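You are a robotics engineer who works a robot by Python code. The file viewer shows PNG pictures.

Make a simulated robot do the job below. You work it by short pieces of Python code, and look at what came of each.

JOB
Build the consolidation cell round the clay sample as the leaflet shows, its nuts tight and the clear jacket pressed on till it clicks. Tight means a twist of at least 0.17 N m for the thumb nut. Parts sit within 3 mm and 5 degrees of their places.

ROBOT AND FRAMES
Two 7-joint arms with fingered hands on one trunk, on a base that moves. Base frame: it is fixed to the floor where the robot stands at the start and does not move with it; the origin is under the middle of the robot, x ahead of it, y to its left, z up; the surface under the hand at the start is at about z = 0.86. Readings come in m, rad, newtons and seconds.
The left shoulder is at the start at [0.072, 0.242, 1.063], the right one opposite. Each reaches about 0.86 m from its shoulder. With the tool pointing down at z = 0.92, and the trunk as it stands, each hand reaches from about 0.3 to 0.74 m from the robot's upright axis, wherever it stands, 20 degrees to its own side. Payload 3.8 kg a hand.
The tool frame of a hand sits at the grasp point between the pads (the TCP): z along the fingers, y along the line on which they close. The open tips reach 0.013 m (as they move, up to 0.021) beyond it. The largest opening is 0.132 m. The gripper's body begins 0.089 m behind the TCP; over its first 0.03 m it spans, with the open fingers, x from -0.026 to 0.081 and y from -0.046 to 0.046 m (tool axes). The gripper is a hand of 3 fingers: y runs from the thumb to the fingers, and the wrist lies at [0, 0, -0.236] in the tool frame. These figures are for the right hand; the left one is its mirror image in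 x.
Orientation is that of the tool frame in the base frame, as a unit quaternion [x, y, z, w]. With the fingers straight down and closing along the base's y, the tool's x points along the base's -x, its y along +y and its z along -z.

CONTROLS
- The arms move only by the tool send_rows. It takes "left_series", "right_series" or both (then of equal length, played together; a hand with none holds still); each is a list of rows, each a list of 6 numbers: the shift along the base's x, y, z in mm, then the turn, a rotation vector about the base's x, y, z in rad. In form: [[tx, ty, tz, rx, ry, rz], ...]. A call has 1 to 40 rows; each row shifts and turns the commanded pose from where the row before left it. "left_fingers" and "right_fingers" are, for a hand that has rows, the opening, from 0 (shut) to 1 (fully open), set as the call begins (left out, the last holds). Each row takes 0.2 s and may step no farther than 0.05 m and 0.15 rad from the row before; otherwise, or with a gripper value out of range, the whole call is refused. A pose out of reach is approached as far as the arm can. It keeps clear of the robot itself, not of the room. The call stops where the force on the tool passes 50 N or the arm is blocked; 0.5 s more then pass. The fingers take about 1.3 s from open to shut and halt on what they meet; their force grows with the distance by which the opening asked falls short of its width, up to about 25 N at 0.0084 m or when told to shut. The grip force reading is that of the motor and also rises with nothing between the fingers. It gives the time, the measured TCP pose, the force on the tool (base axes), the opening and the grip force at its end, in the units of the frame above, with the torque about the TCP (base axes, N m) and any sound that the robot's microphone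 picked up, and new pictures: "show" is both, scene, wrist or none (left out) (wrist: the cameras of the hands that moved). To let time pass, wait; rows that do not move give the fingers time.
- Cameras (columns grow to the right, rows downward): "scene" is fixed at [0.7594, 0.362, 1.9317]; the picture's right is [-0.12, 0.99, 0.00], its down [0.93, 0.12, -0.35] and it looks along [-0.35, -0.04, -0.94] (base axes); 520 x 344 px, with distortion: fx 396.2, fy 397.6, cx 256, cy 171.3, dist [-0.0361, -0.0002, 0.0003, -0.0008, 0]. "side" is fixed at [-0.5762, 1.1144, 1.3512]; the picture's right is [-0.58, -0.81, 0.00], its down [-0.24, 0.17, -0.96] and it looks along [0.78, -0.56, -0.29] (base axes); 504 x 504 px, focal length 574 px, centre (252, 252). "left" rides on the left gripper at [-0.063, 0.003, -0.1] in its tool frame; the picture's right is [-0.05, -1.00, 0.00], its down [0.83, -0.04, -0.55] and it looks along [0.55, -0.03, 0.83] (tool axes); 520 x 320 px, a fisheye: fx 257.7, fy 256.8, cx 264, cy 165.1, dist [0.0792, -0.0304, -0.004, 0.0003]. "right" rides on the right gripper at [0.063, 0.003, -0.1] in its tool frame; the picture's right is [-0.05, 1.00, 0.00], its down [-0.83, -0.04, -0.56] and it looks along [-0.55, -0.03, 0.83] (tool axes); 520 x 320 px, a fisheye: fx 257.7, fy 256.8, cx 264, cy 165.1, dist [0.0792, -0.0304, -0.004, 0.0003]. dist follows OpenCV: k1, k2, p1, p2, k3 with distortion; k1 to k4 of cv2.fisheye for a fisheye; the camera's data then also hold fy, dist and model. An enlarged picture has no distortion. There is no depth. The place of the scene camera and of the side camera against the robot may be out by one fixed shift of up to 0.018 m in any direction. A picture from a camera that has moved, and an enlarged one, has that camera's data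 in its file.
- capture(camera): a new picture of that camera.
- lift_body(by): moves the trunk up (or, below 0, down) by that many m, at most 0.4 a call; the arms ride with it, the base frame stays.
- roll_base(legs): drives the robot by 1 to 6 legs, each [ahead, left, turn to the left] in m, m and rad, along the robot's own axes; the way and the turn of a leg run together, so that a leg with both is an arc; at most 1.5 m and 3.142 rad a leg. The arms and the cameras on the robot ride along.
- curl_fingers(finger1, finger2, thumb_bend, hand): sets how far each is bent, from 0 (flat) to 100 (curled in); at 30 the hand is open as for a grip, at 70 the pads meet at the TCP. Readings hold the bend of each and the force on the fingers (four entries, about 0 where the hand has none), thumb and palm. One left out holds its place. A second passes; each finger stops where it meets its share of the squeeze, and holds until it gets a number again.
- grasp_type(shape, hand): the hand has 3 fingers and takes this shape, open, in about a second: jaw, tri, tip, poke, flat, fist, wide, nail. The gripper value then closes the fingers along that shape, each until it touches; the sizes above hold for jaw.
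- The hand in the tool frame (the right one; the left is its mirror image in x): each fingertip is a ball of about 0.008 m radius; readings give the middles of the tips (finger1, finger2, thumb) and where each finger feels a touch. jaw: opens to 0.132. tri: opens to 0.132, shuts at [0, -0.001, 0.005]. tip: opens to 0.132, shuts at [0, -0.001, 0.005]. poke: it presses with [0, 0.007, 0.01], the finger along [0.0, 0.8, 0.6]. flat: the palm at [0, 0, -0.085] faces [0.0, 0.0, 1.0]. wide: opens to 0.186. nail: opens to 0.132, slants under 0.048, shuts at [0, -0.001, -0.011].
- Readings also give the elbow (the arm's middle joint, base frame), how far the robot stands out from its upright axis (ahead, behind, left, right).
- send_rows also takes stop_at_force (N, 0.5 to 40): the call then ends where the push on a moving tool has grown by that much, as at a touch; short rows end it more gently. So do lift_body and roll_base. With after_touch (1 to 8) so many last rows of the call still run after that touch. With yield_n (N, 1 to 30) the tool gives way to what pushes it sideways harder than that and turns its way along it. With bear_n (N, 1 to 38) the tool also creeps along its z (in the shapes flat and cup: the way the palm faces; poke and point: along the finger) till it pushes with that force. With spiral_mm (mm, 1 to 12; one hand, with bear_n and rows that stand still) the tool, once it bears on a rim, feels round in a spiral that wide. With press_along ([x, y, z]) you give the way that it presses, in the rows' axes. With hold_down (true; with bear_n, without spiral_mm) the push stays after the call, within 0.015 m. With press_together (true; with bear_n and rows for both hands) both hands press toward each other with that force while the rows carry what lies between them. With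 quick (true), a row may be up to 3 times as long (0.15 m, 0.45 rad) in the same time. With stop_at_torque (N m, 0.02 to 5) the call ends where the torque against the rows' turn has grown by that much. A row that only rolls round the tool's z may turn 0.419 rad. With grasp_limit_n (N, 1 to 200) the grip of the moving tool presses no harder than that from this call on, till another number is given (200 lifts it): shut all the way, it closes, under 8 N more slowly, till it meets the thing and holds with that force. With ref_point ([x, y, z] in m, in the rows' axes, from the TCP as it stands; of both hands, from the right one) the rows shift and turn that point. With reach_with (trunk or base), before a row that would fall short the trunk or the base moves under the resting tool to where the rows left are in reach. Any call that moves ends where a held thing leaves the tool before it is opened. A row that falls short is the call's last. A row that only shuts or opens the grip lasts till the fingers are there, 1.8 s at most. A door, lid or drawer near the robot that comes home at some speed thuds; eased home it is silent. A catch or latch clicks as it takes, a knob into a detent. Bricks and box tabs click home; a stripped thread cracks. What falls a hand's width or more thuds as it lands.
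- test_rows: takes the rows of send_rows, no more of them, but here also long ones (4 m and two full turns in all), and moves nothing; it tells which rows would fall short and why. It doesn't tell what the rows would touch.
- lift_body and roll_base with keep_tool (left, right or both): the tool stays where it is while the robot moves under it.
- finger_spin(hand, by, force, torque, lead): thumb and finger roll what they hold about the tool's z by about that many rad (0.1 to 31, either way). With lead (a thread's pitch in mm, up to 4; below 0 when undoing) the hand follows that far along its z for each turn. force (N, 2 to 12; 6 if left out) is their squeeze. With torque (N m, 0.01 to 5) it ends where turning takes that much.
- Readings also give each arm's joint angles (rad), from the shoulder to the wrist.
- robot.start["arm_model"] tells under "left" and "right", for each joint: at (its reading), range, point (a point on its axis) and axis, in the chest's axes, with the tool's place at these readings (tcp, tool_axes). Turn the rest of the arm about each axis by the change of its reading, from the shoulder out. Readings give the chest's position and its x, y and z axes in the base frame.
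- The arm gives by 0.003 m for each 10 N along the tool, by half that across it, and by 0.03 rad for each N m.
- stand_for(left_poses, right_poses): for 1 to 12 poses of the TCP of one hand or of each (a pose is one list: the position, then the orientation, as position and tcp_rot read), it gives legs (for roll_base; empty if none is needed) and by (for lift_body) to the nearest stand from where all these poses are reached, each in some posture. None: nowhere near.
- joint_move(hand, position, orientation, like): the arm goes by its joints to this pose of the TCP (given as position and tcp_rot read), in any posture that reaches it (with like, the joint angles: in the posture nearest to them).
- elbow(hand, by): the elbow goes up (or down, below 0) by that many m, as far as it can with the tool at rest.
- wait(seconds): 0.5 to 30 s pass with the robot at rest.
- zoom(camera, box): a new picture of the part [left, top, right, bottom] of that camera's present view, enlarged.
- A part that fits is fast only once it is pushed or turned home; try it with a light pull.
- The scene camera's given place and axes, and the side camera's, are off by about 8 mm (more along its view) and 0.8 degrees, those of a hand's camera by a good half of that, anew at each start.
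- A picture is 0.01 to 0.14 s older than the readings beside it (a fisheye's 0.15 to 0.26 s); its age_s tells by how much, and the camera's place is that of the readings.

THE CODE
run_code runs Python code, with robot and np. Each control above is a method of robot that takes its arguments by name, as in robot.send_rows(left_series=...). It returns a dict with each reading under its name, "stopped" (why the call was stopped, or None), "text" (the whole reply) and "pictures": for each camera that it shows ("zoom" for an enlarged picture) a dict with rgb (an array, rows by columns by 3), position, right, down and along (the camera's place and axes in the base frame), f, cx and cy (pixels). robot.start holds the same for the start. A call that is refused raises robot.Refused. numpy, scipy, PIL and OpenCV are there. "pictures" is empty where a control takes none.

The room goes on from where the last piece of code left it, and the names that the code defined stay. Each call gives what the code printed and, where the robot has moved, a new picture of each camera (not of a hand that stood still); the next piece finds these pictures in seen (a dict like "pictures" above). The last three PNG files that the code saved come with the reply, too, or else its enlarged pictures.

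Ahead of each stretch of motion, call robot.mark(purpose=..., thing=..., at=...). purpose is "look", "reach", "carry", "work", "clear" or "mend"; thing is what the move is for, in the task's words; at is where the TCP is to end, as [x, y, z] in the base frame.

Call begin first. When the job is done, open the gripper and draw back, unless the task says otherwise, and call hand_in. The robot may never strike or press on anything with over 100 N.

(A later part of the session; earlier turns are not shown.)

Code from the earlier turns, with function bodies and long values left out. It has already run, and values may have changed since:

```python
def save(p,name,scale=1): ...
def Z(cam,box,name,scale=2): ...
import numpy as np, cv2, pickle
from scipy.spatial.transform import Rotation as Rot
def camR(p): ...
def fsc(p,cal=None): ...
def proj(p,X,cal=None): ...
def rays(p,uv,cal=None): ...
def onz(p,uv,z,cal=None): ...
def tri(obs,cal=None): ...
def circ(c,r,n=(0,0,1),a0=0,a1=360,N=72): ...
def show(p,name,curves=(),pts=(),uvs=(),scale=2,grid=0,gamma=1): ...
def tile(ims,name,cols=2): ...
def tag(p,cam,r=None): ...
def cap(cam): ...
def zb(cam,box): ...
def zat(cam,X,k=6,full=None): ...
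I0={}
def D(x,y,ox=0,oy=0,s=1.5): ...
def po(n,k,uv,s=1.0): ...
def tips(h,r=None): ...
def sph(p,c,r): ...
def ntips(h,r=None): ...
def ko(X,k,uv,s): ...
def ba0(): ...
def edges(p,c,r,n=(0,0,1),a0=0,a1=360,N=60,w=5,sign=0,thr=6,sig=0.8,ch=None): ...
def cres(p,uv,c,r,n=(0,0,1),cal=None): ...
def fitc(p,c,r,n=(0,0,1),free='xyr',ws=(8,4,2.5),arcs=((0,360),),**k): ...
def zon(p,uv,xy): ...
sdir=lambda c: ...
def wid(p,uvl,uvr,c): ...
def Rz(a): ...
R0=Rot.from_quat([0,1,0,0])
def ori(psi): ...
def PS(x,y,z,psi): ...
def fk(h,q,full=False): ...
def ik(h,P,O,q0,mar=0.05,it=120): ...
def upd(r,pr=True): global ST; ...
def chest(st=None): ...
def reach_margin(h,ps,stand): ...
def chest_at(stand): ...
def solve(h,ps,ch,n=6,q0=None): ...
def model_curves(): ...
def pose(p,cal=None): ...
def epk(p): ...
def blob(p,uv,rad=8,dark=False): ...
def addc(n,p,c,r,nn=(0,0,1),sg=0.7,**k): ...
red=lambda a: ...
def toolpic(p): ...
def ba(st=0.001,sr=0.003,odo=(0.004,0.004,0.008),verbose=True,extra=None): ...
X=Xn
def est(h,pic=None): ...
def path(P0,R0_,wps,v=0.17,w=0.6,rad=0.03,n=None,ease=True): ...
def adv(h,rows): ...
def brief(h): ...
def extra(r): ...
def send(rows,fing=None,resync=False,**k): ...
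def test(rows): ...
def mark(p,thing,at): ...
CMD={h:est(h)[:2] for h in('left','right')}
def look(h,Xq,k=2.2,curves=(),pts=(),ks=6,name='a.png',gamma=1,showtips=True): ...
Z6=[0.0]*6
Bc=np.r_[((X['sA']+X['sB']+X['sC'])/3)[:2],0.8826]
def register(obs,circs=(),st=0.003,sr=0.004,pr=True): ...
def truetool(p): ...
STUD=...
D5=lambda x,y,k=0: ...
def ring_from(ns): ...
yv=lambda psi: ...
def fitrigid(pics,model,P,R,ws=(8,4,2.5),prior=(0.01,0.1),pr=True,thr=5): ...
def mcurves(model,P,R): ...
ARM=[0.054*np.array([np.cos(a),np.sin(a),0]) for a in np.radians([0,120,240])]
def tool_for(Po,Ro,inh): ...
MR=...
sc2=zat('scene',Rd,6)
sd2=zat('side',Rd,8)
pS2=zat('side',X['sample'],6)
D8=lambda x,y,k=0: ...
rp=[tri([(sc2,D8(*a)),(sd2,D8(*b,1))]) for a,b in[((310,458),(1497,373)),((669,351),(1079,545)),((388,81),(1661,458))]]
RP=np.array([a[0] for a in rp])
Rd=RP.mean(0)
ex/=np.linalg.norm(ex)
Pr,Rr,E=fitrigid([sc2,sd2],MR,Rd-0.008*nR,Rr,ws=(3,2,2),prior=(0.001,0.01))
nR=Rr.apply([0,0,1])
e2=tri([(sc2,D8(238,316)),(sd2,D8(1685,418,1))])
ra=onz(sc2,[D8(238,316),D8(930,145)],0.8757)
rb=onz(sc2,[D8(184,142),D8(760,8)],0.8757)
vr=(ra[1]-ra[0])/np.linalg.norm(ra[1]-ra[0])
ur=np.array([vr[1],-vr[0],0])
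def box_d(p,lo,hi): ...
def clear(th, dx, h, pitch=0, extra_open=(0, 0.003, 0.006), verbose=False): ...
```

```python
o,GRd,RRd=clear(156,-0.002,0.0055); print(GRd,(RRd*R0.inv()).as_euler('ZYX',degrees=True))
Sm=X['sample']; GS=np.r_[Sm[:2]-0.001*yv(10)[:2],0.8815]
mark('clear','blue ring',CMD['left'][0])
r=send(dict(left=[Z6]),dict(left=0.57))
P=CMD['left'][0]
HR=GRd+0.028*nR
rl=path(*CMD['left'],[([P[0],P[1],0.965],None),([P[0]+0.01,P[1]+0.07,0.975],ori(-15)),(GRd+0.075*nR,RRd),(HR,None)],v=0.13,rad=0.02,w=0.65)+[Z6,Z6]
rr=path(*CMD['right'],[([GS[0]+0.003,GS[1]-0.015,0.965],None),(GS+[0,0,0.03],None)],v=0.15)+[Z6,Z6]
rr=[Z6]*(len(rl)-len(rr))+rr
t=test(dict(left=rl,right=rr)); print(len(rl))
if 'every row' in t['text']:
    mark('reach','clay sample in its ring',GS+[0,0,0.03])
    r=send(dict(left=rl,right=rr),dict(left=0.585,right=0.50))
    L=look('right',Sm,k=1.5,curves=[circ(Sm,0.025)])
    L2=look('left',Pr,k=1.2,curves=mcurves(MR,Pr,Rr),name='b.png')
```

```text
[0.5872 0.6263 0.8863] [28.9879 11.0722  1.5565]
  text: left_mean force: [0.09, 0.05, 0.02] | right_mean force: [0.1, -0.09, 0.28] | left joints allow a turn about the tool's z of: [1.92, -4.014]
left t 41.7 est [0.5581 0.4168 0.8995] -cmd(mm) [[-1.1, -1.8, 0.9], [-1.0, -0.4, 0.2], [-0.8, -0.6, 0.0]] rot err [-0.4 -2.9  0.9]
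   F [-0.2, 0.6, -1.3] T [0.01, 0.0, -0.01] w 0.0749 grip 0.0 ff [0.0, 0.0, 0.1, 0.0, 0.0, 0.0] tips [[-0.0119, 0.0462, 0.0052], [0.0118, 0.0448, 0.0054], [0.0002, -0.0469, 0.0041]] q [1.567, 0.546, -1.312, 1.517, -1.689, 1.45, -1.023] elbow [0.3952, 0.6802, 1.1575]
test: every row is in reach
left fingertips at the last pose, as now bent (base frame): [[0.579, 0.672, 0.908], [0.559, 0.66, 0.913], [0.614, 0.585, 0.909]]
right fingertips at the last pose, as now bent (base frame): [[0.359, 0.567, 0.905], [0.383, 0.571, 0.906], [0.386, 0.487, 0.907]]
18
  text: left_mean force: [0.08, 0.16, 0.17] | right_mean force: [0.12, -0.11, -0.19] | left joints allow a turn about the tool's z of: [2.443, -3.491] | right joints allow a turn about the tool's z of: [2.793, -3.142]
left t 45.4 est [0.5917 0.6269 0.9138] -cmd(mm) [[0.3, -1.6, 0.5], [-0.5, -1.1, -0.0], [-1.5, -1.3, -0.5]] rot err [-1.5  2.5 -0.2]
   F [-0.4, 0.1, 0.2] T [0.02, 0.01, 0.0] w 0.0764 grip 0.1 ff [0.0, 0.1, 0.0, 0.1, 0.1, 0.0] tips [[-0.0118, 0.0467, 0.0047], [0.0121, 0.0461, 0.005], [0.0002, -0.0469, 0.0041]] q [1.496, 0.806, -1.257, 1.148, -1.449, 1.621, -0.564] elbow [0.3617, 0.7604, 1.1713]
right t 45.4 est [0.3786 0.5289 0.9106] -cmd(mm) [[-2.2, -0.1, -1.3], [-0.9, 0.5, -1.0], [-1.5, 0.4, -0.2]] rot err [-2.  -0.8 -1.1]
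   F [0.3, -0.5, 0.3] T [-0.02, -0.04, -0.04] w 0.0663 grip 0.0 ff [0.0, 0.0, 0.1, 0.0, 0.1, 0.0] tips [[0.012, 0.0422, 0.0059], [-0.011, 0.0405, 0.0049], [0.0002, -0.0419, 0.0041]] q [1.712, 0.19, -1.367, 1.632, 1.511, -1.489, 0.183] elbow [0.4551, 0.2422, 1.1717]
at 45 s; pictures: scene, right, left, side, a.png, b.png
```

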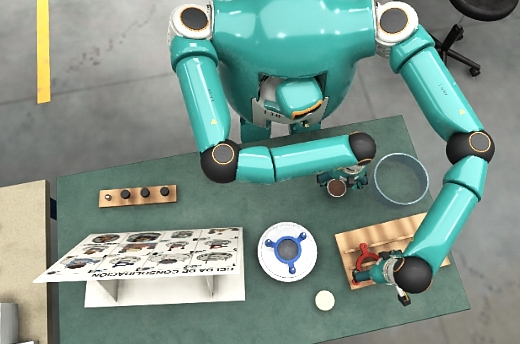

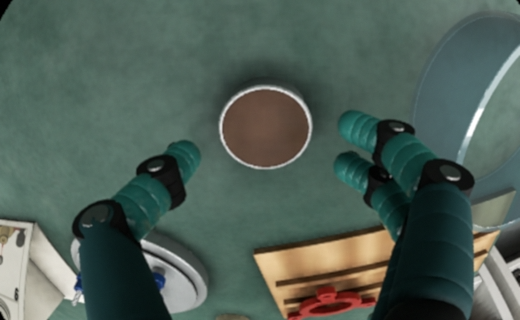

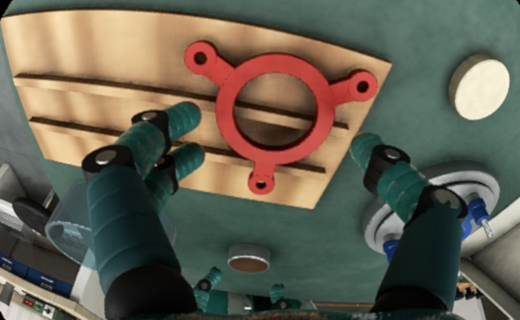

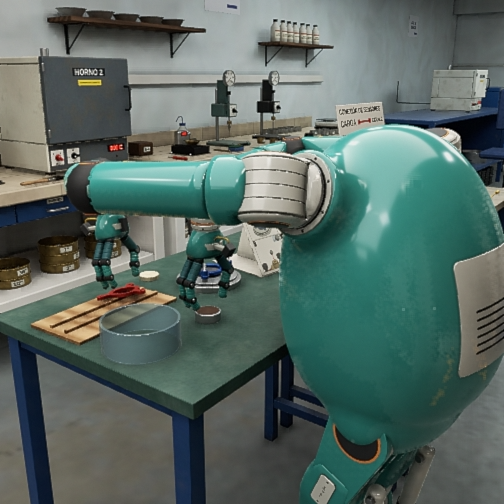

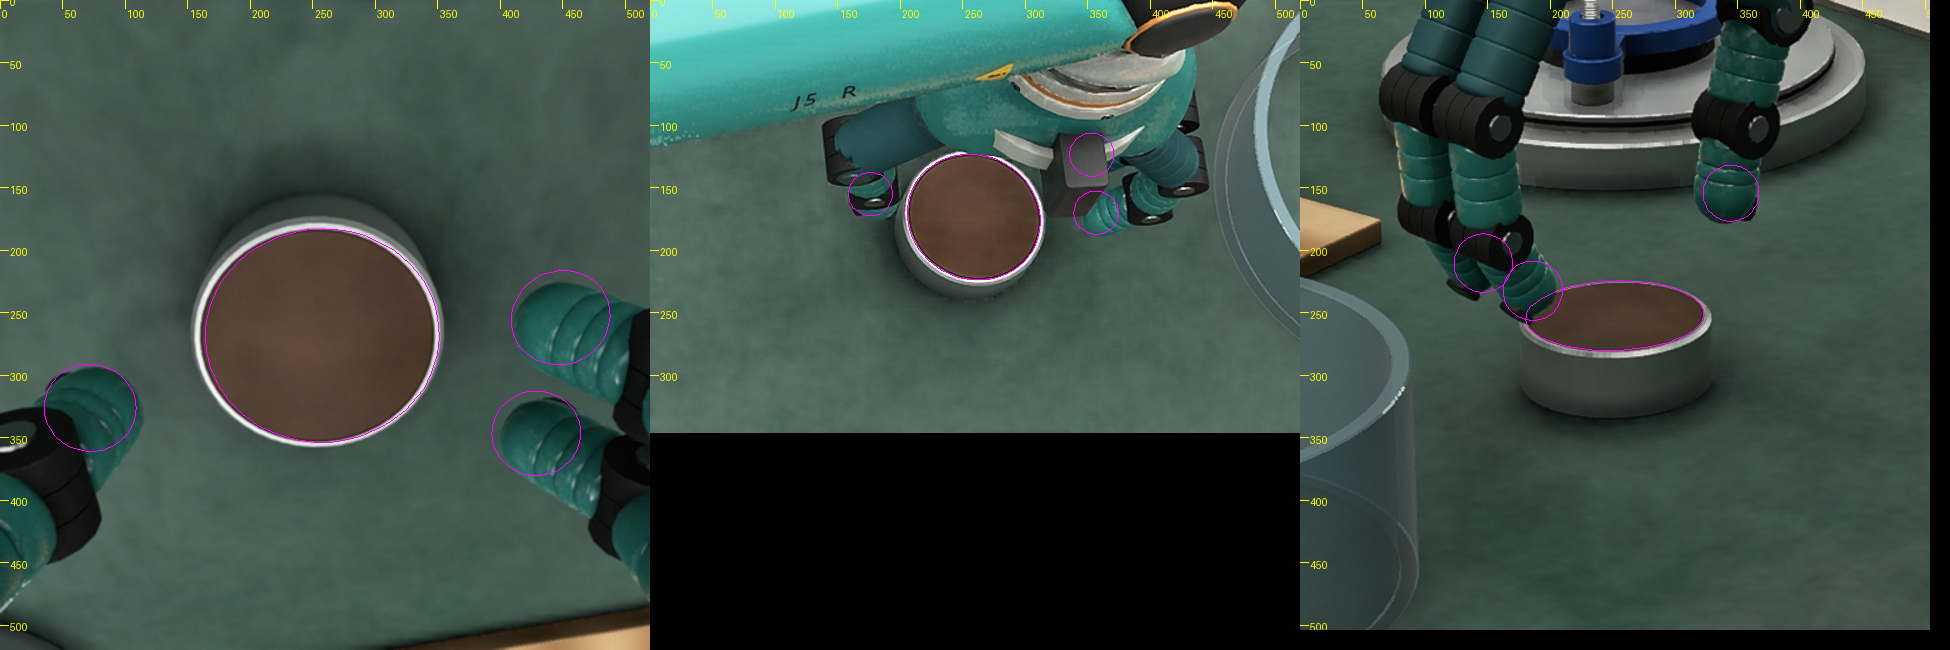

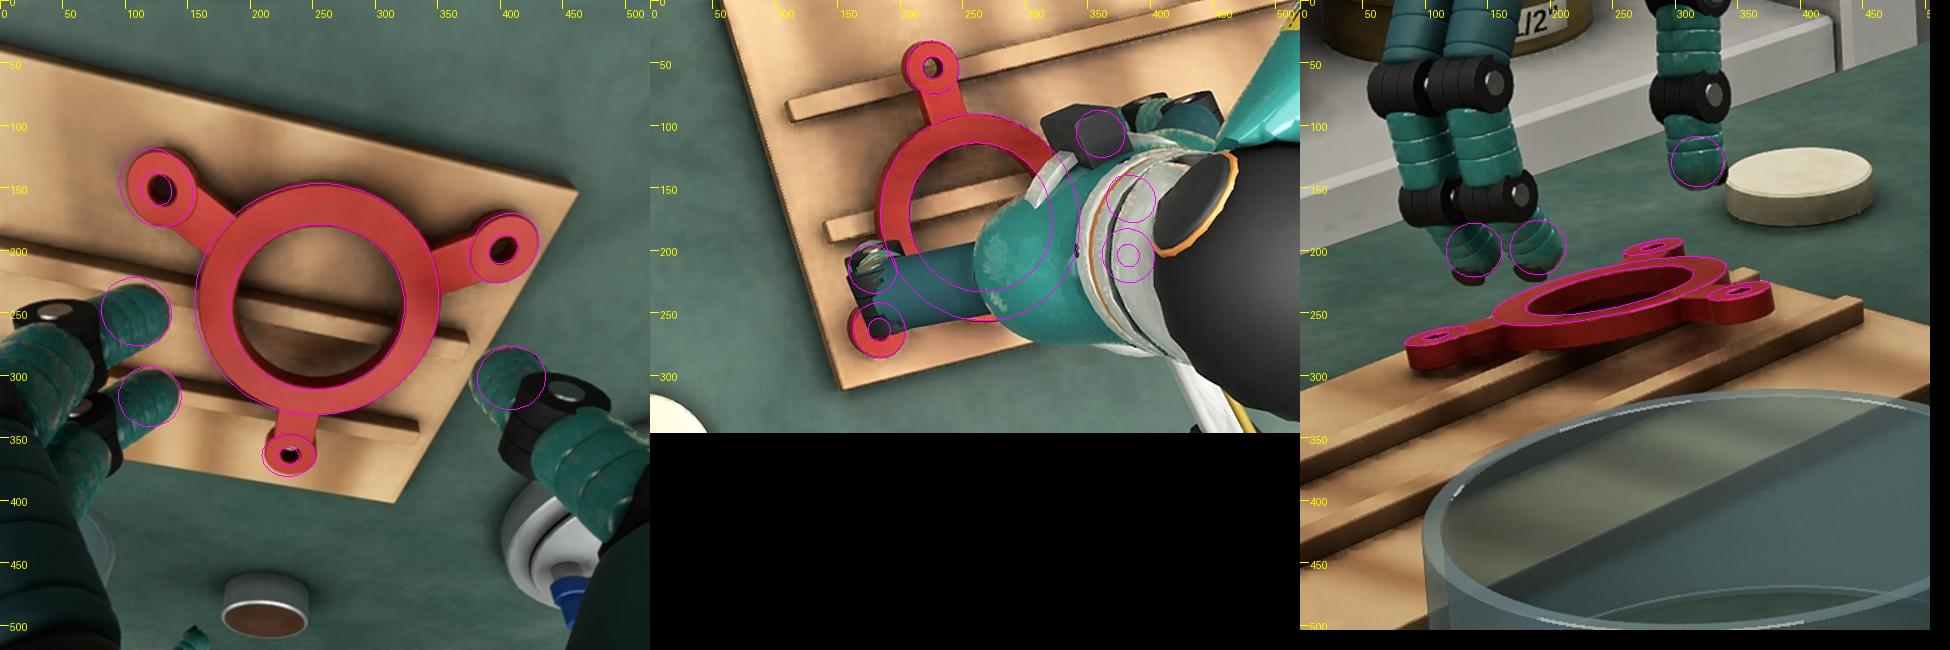

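```python
CMD['right']=(CMD['right'][0]+[-0.001,0.0003,-0.0007],CMD['right'][1])
mark('reach','clay sample in its ring',GS)
r=send(dict(right=path(*CMD['right'],[(GS,None)],v=0.07)))
r=send(dict(right=[Z6,Z6,Z6]),dict(right=0.0),grasp_limit_n=12)
L=look('right',Sm,k=1.5,curves=[circ(Sm,0.025)],ks=8,showtips=False)
```

```text
text: right joints allow a turn about the tool's z of: [2.793, -3.142]
right t 46.8 est [0.3798 0.5284 0.8822] -cmd(mm) [[-0.3, -0.6, 0.0], [-0.5, -0.7, 0.5], [-0.3, 0.6, 1.6]] rot err [-1.5 -1.3 -2.2]
   F [-0.2, 0.0, 0.1] T [0.01, -0.01, 0.02] w 0.0663 grip 0.1 ff [0.1, 0.1, 0.0, 0.0, 0.0, 0.0] tips [[0.012, 0.0422, 0.0059], [-0.011, 0.0405, 0.0049], [0.0002, -0.0419, 0.0041]] q [1.667, 0.176, -1.408, 1.618, 1.464, -1.454, 0.176] elbow [0.4502, 0.2389, 1.1567]
  text: left_mean force: [0.09, 0.05, 0.07] | right_mean force: [0.01, -0.03, -0.16] | right_touch: [[0.0091, 0.026, 0.005], [-0.01, 0.0264, 0.005], [0.0003, -0.0251, 0.0045]] | right joints allow a turn about the tool's z of: [2.793, -3.142]
right t 48.3 est [0.3796 0.5284 0.8821] -cmd(mm) [[-0.5, -0.6, -0.1], [-0.5, -0.7, 0.5], [-0.4, 0.6, 1.6]] rot err [-1.2 -1.5 -2.1]
   F [0.6, 0.0, -0.1] T [0.02, 0.01, 0.01] w 0.046 grip 12.8 ff [5.3, 5.3, 0.0, 0.0, 10.6, 0.1] tips [[0.0118, 0.0308, 0.0045], [-0.0116, 0.0318, 0.0053], [-0.0001, -0.0321, 0.0039]] q [1.667, 0.176, -1.408, 1.618, 1.464, -1.454, 0.178] elbow [0.4502, 0.2389, 1.1567]
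at 48 s; pictures: scene, right, side, a.png
```

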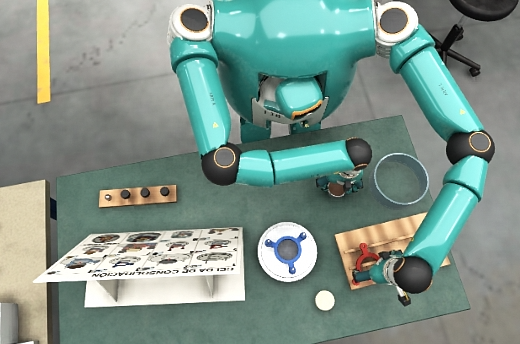

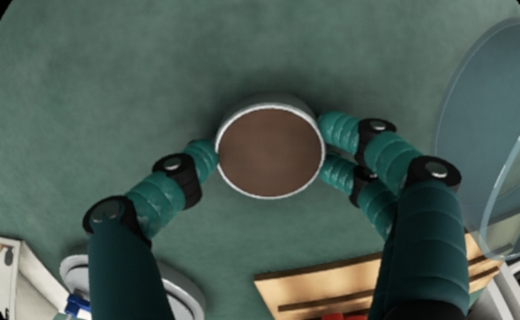

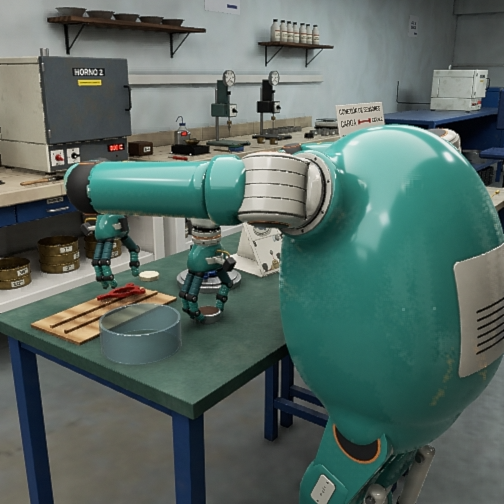

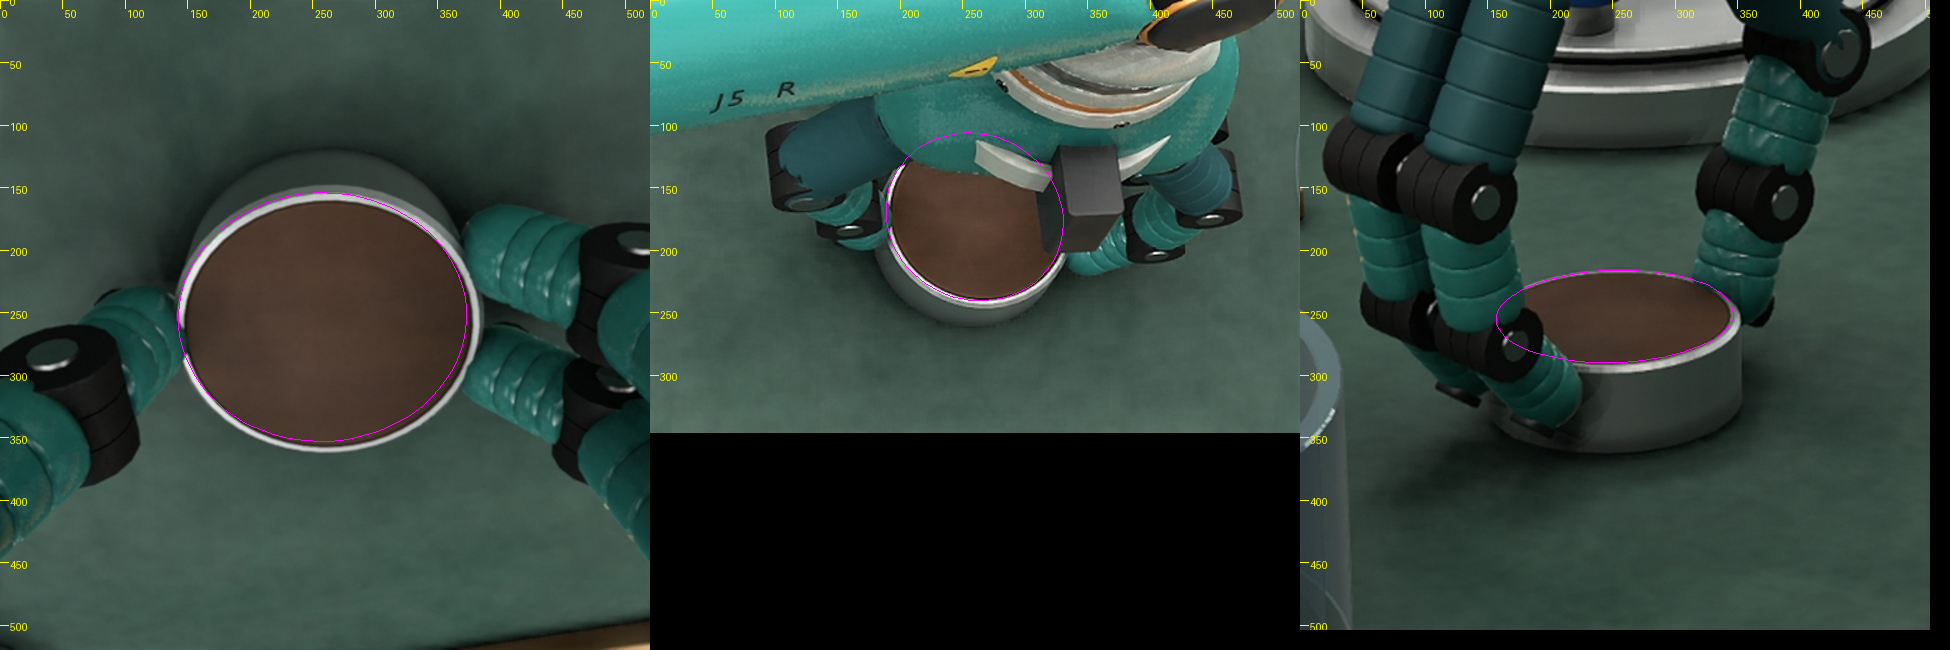

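```python
P=CMD['right'][0]; G=np.r_[Bc[:2]-0.0012*yv(10)[:2],0.8986+0.004+0.0210]
mark('carry','clay sample in its ring',G)
rows=path(*CMD['right'],[([P[0]+0.008,P[1]-0.005,0.985],None),([G[0],G[1],0.985],None),(G,None)],v=0.14,rad=0.022)+[Z6,Z6]
r=send(dict(right=rows))
cs=np.r_[Bc[:2],0.9226]
L=look('right',np.r_[Bc[:2],0.91],k=1.1,curves=[circ(cs,0.025),circ(cs-[0,0,0.0195],0.0271)],ks=9,showtips=False)
Hs={n:zat('right',np.r_[STUD[n],0.92],5) for n in STUD}
tile([show(Hs[n],None,grid=50,scale=1.25,pts=[np.r_[STUD[n],0.9276]]) for n in Hs],'b.png',3)
```

```text
text: left_mean force: [0.28, -0.19, 0.0] | right_mean force: [0.56, -0.33, -1.05] | right_touch: [[0.0103, 0.0266, 0.0054], [-0.01, 0.0266, 0.0047], [0.0006, -0.0252, 0.0041]] | right joints allow a turn about the tool's z of: [3.316, -2.618]
right t 52.1 est [0.5723 0.4064 0.9247] -cmd(mm) [[-0.9, -1.2, 0.6], [-0.0, -0.5, 1.3], [-0.5, -1.0, 1.3]] rot err [-1.5 -1.2 -1.3]
   F [-1.6, -0.1, -1.4] T [-0.02, -0.02, -0.03] w 0.046 grip 11.7 ff [5.5, 5.3, 0.0, 0.0, 10.8, 0.0] tips [[0.0118, 0.0308, 0.0045], [-0.0116, 0.0318, 0.0053], [-0.0001, -0.0321, 0.0039]] q [1.62, 0.552, -1.309, 1.431, 1.543, -1.513, -0.393] elbow [0.4771, 0.1253, 1.1802]
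at 52 s; pictures: scene, right, side, a.png, b.png
```

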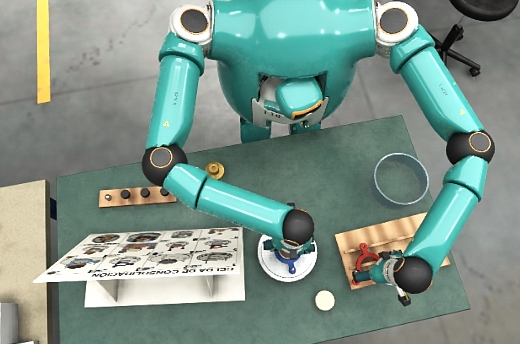

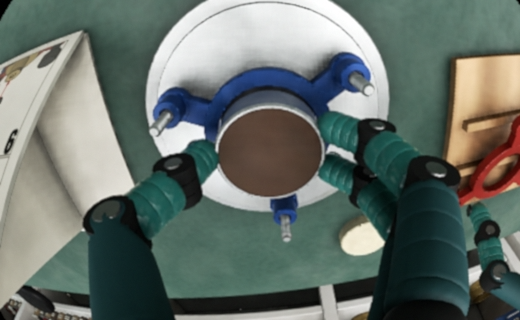

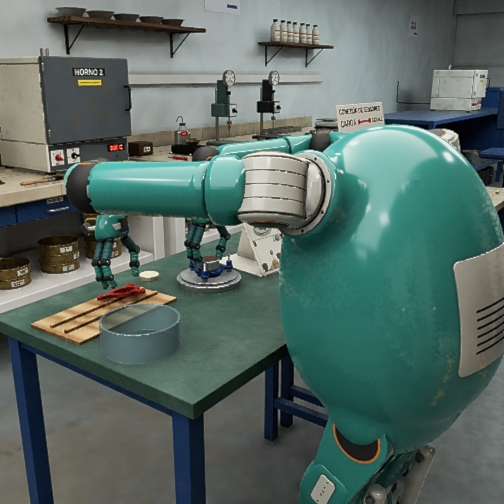

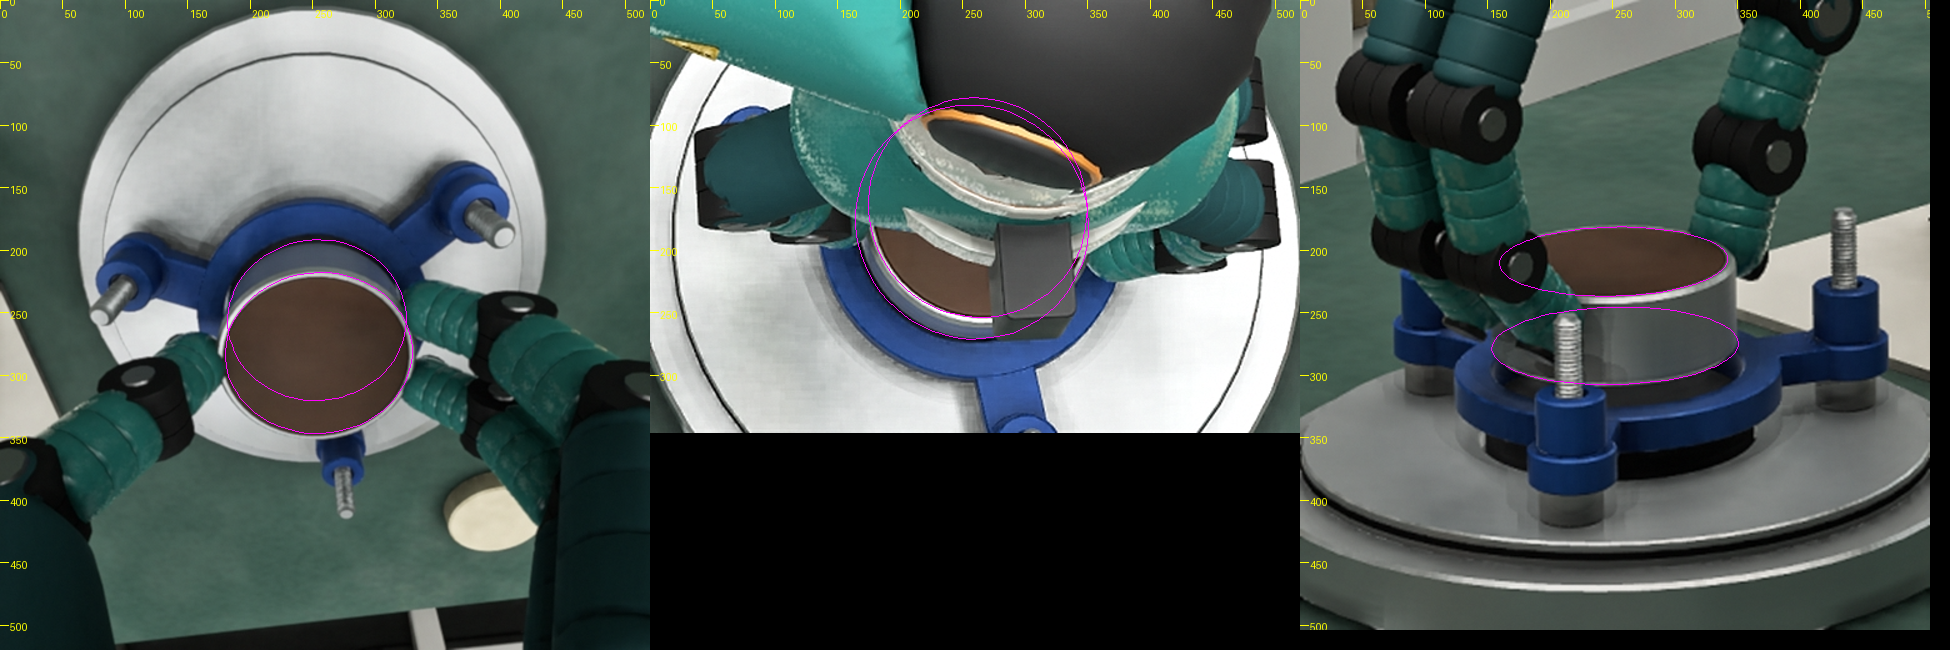

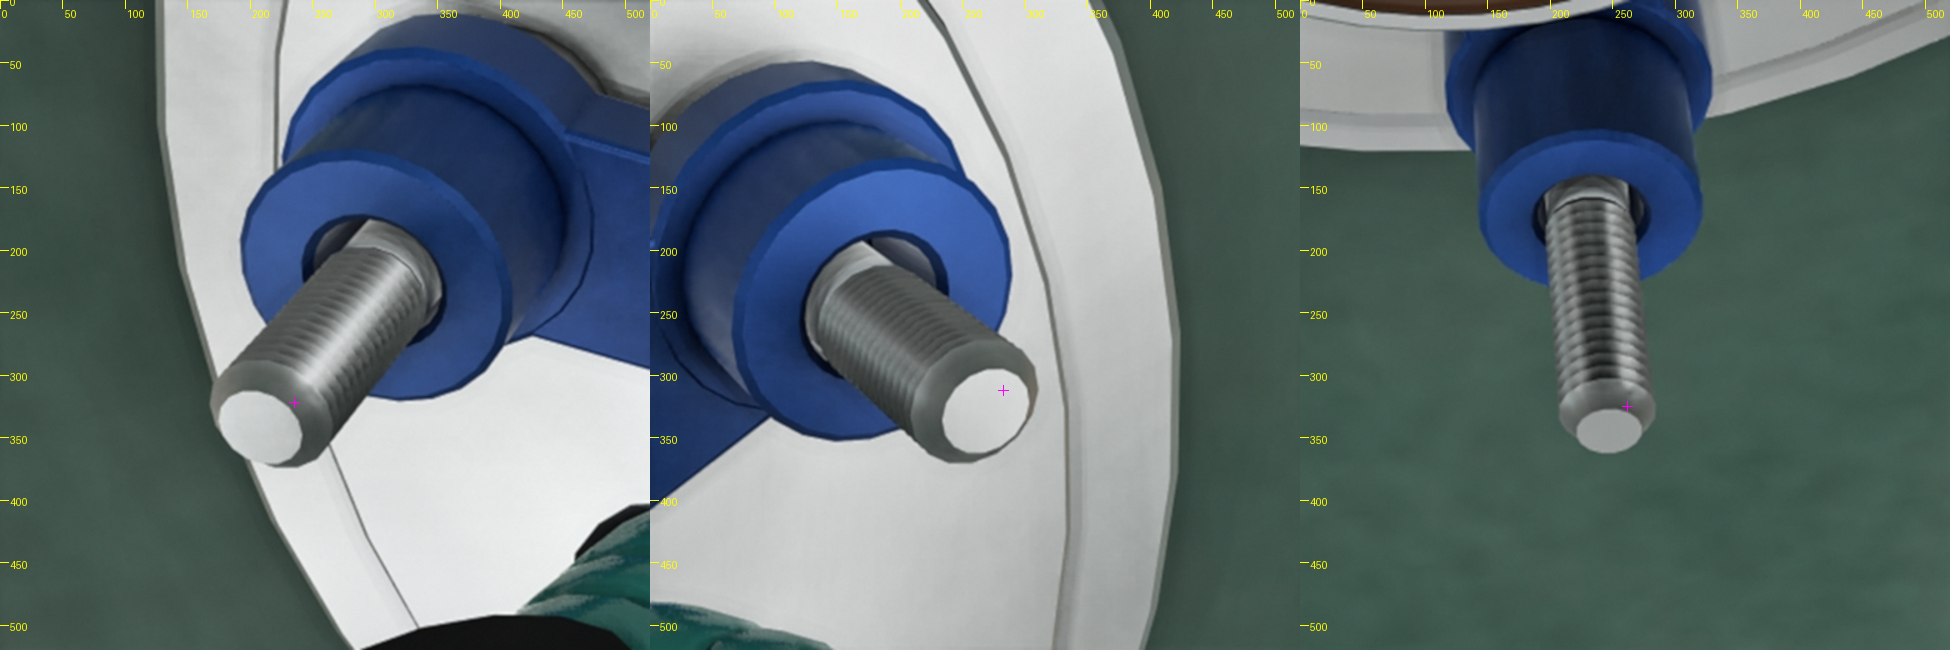

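```python
H=L['right']
obs=[(Hs['sA'],np.r_[STUD['sA'],0.9276],D5(260,427),2),(Hs['sB'],np.r_[STUD['sB'],0.9276],D5(985,411,1),2),(Hs['sC'],np.r_[STUD['sC'],0.9276],D5(1609,431,2),2)]
register(obs)
ue=edges(H,Bc,0.0695,a0=110,a1=250,w=3,sign=-1); register(obs,[(H,ue,Bc,0.0692,(0,0,1),1.5)])
Pt,Rt=truetool(H); print('tool',Pt,(Pt-CMD['right'][0])*1000)
c,_,uv,e=fitc(H,cs,0.0249,free='xyz',ws=(6,3,2.5),ch=red,sign=-1,thr=2); print('hand',(c-cs)*1000,e)
MS=[(np.zeros(3),0.0249,dict(ch=red,sign=-1,thr=2))]
c2,R2,_=fitrigid([L['scene'],L['side']],MS,cs,Rz(0),ws=(3,2),prior=(0.0005,0.002)); print('fixed',(c2-cs)*1000)
d=-(c+c2-2*cs)[:2]/2*1000; print(d)
CMD['right']=(Pt,CMD['right'][1])
rows=[[float(d[0]),float(d[1]),-1.5,0,0,0],[0,0,-2.5,0,0,0],[0,0,-3,0,0,0],[0,0,-2.5,0,0,0],[0,0,-1.5,0,0,0],[0,0,-1,0,0,0],Z6]
assert np.abs(d).max()<2
mark('carry','clay sample in its ring',adv('right',rows)[0])
r=send(dict(right=rows),stop_at_force=3)
cs=np.r_[Bc[:2],0.9106]
L=look('right',np.r_[Bc[:2],0.905],k=1.1,curves=[circ(cs,0.025)],ks=9,showtips=False)
```

```text
registered [-0.8  1.2 -1.5  0.9 -0.5 -0.8] res [ 0.1 -0.1 -0.1  0.  -0.   0.1] rms 0.23
registered [-0.8  0.9 -1.4  2.7 -0.6 -0.3] res [ 0.1 -0.3 -0.1 -0.2 -0.1 -0.3] rms 0.3
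tool [0.5716 0.4075 0.9235] [-1.1632  0.1581 -0.0547]
hand [ 0.4552  0.5279 -1.8071] 0.23181383288422977
fit [0.5727 0.409  0.9228] euler zyx [ 0.   -0.   -0.01] inl 71 / 71 rms 0.45
fixed [0.1095 0.5367 0.2276]
[-0.2824 -0.5323]
  text: right_touch: [[0.01, 0.0262, 0.008], [-0.0103, 0.0273, 0.0051], [-0.0003, -0.0252, 0.0039]] | right joints allow a turn about the tool's z of: [3.316, -2.618]
right t 53.7 est [0.5725 0.4065 0.9131] -cmd(mm) [[0.2, -0.6, 1.8], [1.0, -0.8, 0.5], [2.1, 0.1, 2.4]] rot err [-1.3 -1.3 -1.8]
   F [0.8, 0.1, -0.3] T [0.01, -0.02, 0.02] w 0.046 grip 11.7 ff [6.4, 5.4, 0.0, 0.1, 10.9, 0.0] tips [[0.0118, 0.0308, 0.0045], [-0.0116, 0.0318, 0.0053], [-0.0001, -0.0321, 0.0039]] q [1.6, 0.545, -1.318, 1.426, 1.527, -1.497, -0.396] elbow [0.4746, 0.1214, 1.1742]
at 54 s; pictures: scene, right, side, a.png
```

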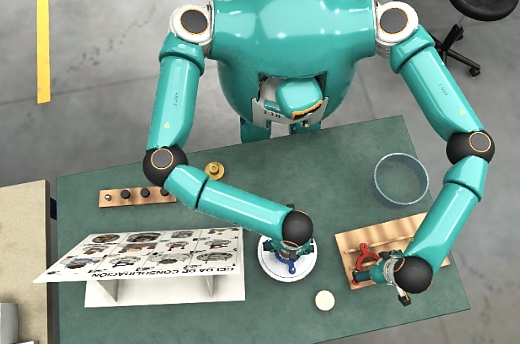

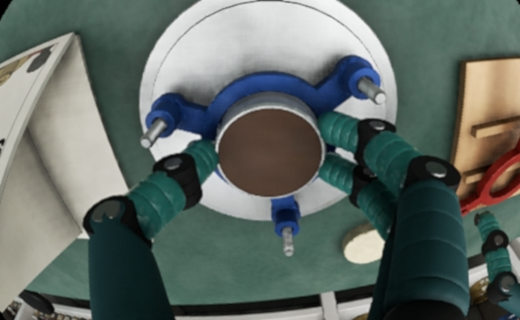

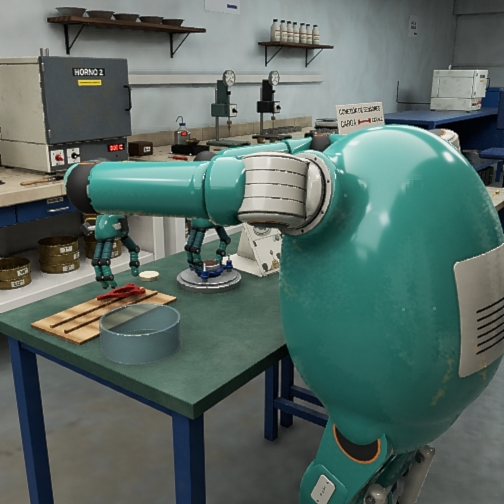

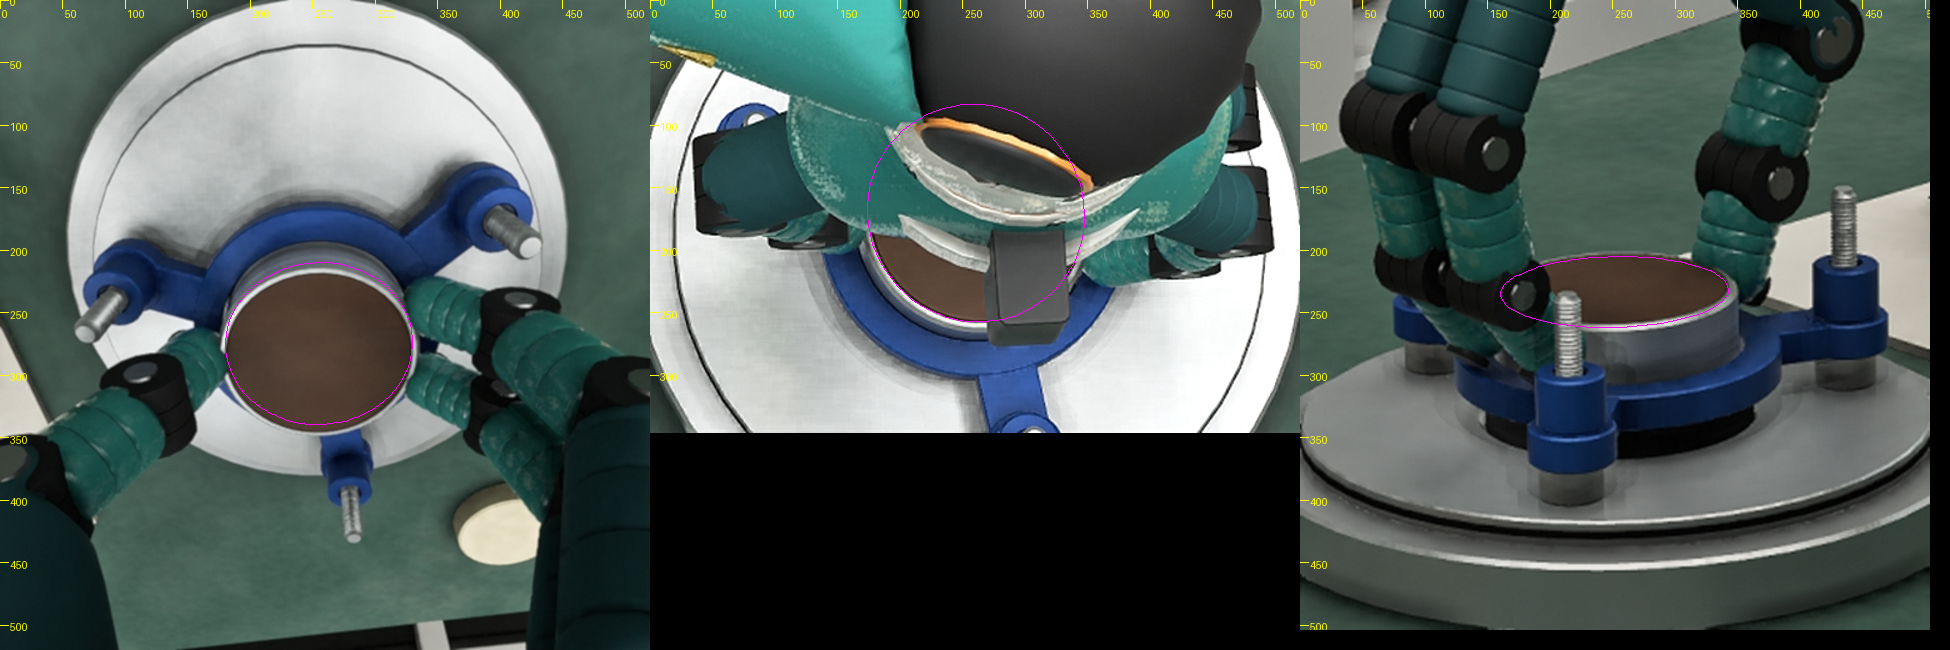

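```python
mark('clear','clay sample in its ring',CMD['right'][0])
r=send(dict(right=[Z6]),dict(right=0.44))
H=zat('left',Pr,1.2); Hs=[zat('left',Pr+Rr.apply(a+[0,0,0.008]),5) for a in ARM]
Pq,Rq,E=fitrigid([H]+Hs,MR,Pr,Rr,ws=(5,3,2))
Pt,Rt=truetool(H); inR=(Rt.inv().apply(Pq-Pt),Rt.inv()*Rq)
Ptrue,Rtrue=tool_for(Pr,Rr,inR); print('true tool',Ptrue,(Ptrue-CMD['left'][0])*1000,(Rtrue*CMD['left'][1].inv()).as_rotvec()*1000); brief('left')
p=zat('side',Pr+[0,0,0.02],10)
T=Ptrue+Rtrue.apply(np.array([[-.012,.0462,.0052],[.012,.0462,.0052],[0,-.0466,.0041]]))
tile([show(H,None,curves=mcurves(MR,Pq,Rq),scale=1.6),show(p,None,curves=[sph(p,c,0.0075) for c in T],scale=1.6)],'a.png')
```

```text
text: left_mean force: [0.16, 0.23, 0.16] | right_mean force: [-0.12, -0.61, 0.7] | right joints allow a turn about the tool's z of: [3.316, -2.618]
right t 55.0 est [0.5726 0.406  0.9117] -cmd(mm) [[1.2, -1.0, -0.2], [1.3, -0.8, 0.4], [1.1, -0.9, 0.5]] rot err [-1.7 -1.1 -2.1]
   F [-0.2, 0.7, 0.1] T [-0.02, 0.01, -0.01] w 0.0587 grip 0.0 ff [0.0, 0.0, 0.0, 0.0, 0.1, 0.0] tips [[0.0117, 0.0384, 0.005], [-0.0116, 0.0378, 0.0058], [0.0006, -0.0385, 0.0043]] q [1.6, 0.545, -1.318, 1.426, 1.525, -1.497, -0.396] elbow [0.4791, 0.1213, 1.1725]
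fit [0.5863 0.6262 0.8749] euler zyx [-37.72   5.77  -9.61] inl 386 / 420 rms 0.54
true tool [0.5911 0.6281 0.9138] [-1.2058 -0.1401 -0.0275] [1.466 3.628 0.147]
left t 55.0 est [0.5918 0.6271 0.9141] -cmd(mm) [[0.4, -1.4, 0.6], [-0.6, -0.7, 0.9], [-1.5, -1.1, -0.5]] rot err [-1.6  2.4 -0.2]
   F [0.0, -0.1, -0.4] T [0.03, 0.0, 0.01] w 0.0764 grip 0.0 ff [0.0, 0.1, 0.0, 0.1, 0.0, 0.0] tips [[-0.0118, 0.0467, 0.0047], [0.0121, 0.0461, 0.005], [0.0002, -0.0469, 0.0041]] q [1.497, 0.808, -1.255, 1.15, -1.449, 1.623, -0.564] elbow [0.3617, 0.7604, 1.1713]
at 55 s; pictures: scene, right, side, a.png
```

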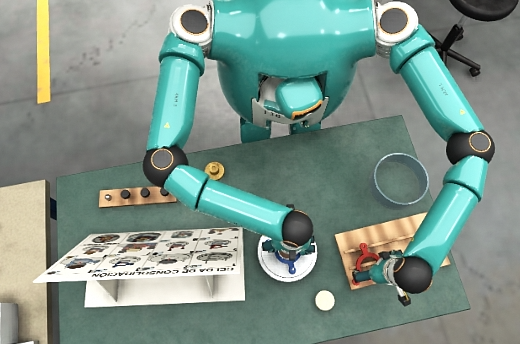

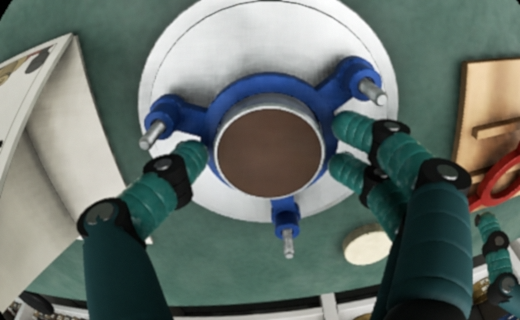

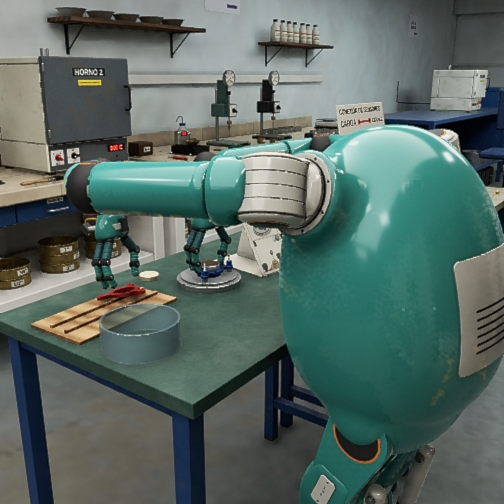

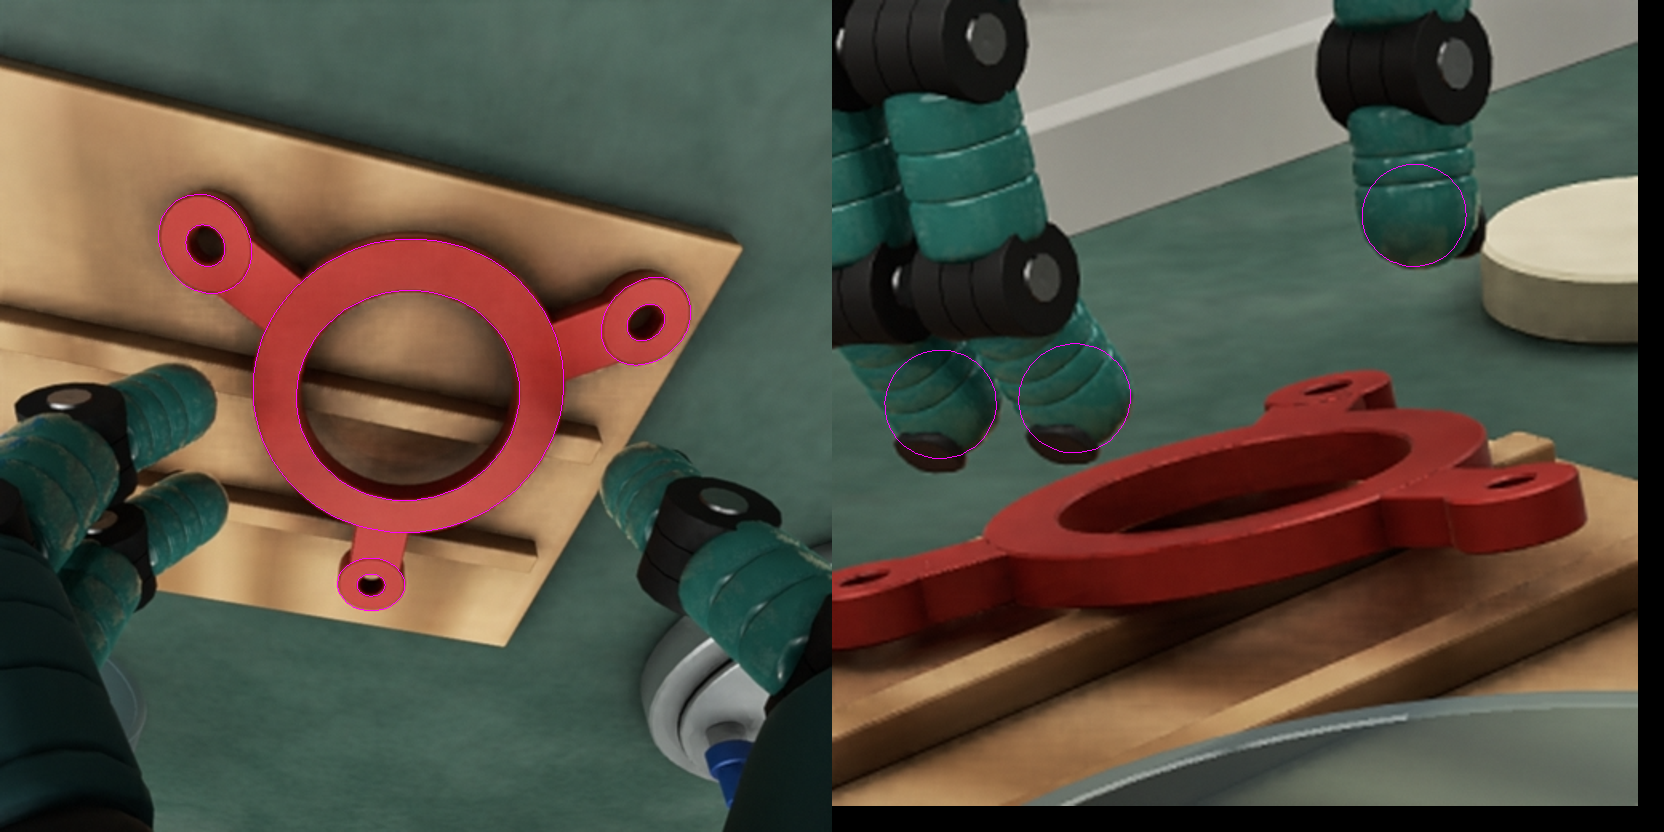

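```python
CMD['left']=(Ptrue,CMD['left'][1])
rl=path(*CMD['left'],[(GRd+0.006*nR,None),(GRd,None)],v=0.035,rad=0.002)
P=CMD['right'][0]; N1=X['n1']; psiN=-30
rr=path(*CMD['right'],[([P[0],P[1],0.975],None),([0.48,0.35,0.99],ori(0)),([0.445,0.12,0.985],ori(psiN)),([N1[0],N1[1],0.95],None)],v=0.17,rad=0.022)
rl=[Z6]*(len(rr)-len(rl)-1)+rl+[Z6]
t=test(dict(left=rl,right=rr)); print(len(rr))
if 'every row' in t['text']:
    mark('reach','red ring',GRd)
    r=send(dict(left=rl,right=rr))
    L=look('left',Pr,k=1.2,curves=mcurves(MR,Pr,Rr),showtips=False,ks=8)
    H=L['left']; Pq,Rq,E=fitrigid([H],MR,Pr,Rr,ws=(5,3,2))
    Pt,Rt=truetool(H); inR=(Rt.inv().apply(Pq-Pt),Rt.inv()*Rq)
    Ptrue,Rtrue=tool_for(Pr,Rr,inR); print('true tool',Ptrue,(Ptrue-CMD['left'][0])*1000,(Rtrue*CMD['left'][1].inv()).as_rotvec()*1000)
```

```text
test: every row is in reach
left fingertips at the last pose, as now bent (base frame): [[0.575, 0.671, 0.881], [0.554, 0.659, 0.886], [0.61, 0.583, 0.882]]
right fingertips at the last pose, as now bent (base frame): [[0.463, 0.091, 0.945], [0.483, 0.078, 0.945], [0.434, 0.019, 0.946]]
17
  text: left joints allow a turn about the tool's z of: [2.443, -3.491] | right joints allow a turn about the tool's z of: [2.967, -2.967]
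left t 58.8 est [0.5878 0.6258 0.8859] -cmd(mm) [[0.5, -0.3, 0.2], [1.0, -1.3, -0.7], [0.3, 0.3, -0.7]] rot err [-0.8  2.1 -0.8]
   F [1.1, -0.3, -0.4] T [0.02, 0.0, 0.02] w 0.0764 grip 0.1 ff [0.2, 0.0, 0.1, 0.0, 0.0, 0.0] tips [[-0.0118, 0.0467, 0.0047], [0.0121, 0.0461, 0.005], [0.0002, -0.0469, 0.0041]] q [1.457, 0.796, -1.267, 1.159, -1.471, 1.576, -0.56] elbow [0.3597, 0.7588, 1.1544]
right t 58.8 est [0.4537 0.052  0.9515] -cmd(mm) [[0.9, -1.1, 1.0], [0.4, -0.3, 1.2], [1.1, -0.7, 2.4]] rot err [ 4.2 -3.6  3.6]
   F [0.8, 0.5, 1.0] T [0.01, -0.01, 0.02] w 0.0579 grip 0.1 ff [0.1, 0.1, 0.0, 0.0, 0.1, 0.0] tips [[0.0124, 0.038, 0.0051], [-0.0122, 0.0366, 0.0052], [0.0006, -0.0385, 0.0043]] q [1.243, 1.768, -1.173, 2.304, 1.677, -1.312, -0.061] elbow [0.2692, -0.1732, 1.2583]
fit [0.5866 0.6272 0.8743] euler zyx [-37.75   5.7   -9.53] inl 264 / 267 rms 0.6
true tool [0.5876 0.6266 0.8868] [0.3585 0.2701 0.4498] [ 0.8477  4.2692 -0.1535]
at 59 s; pictures: scene, right, left, side, a.png
```

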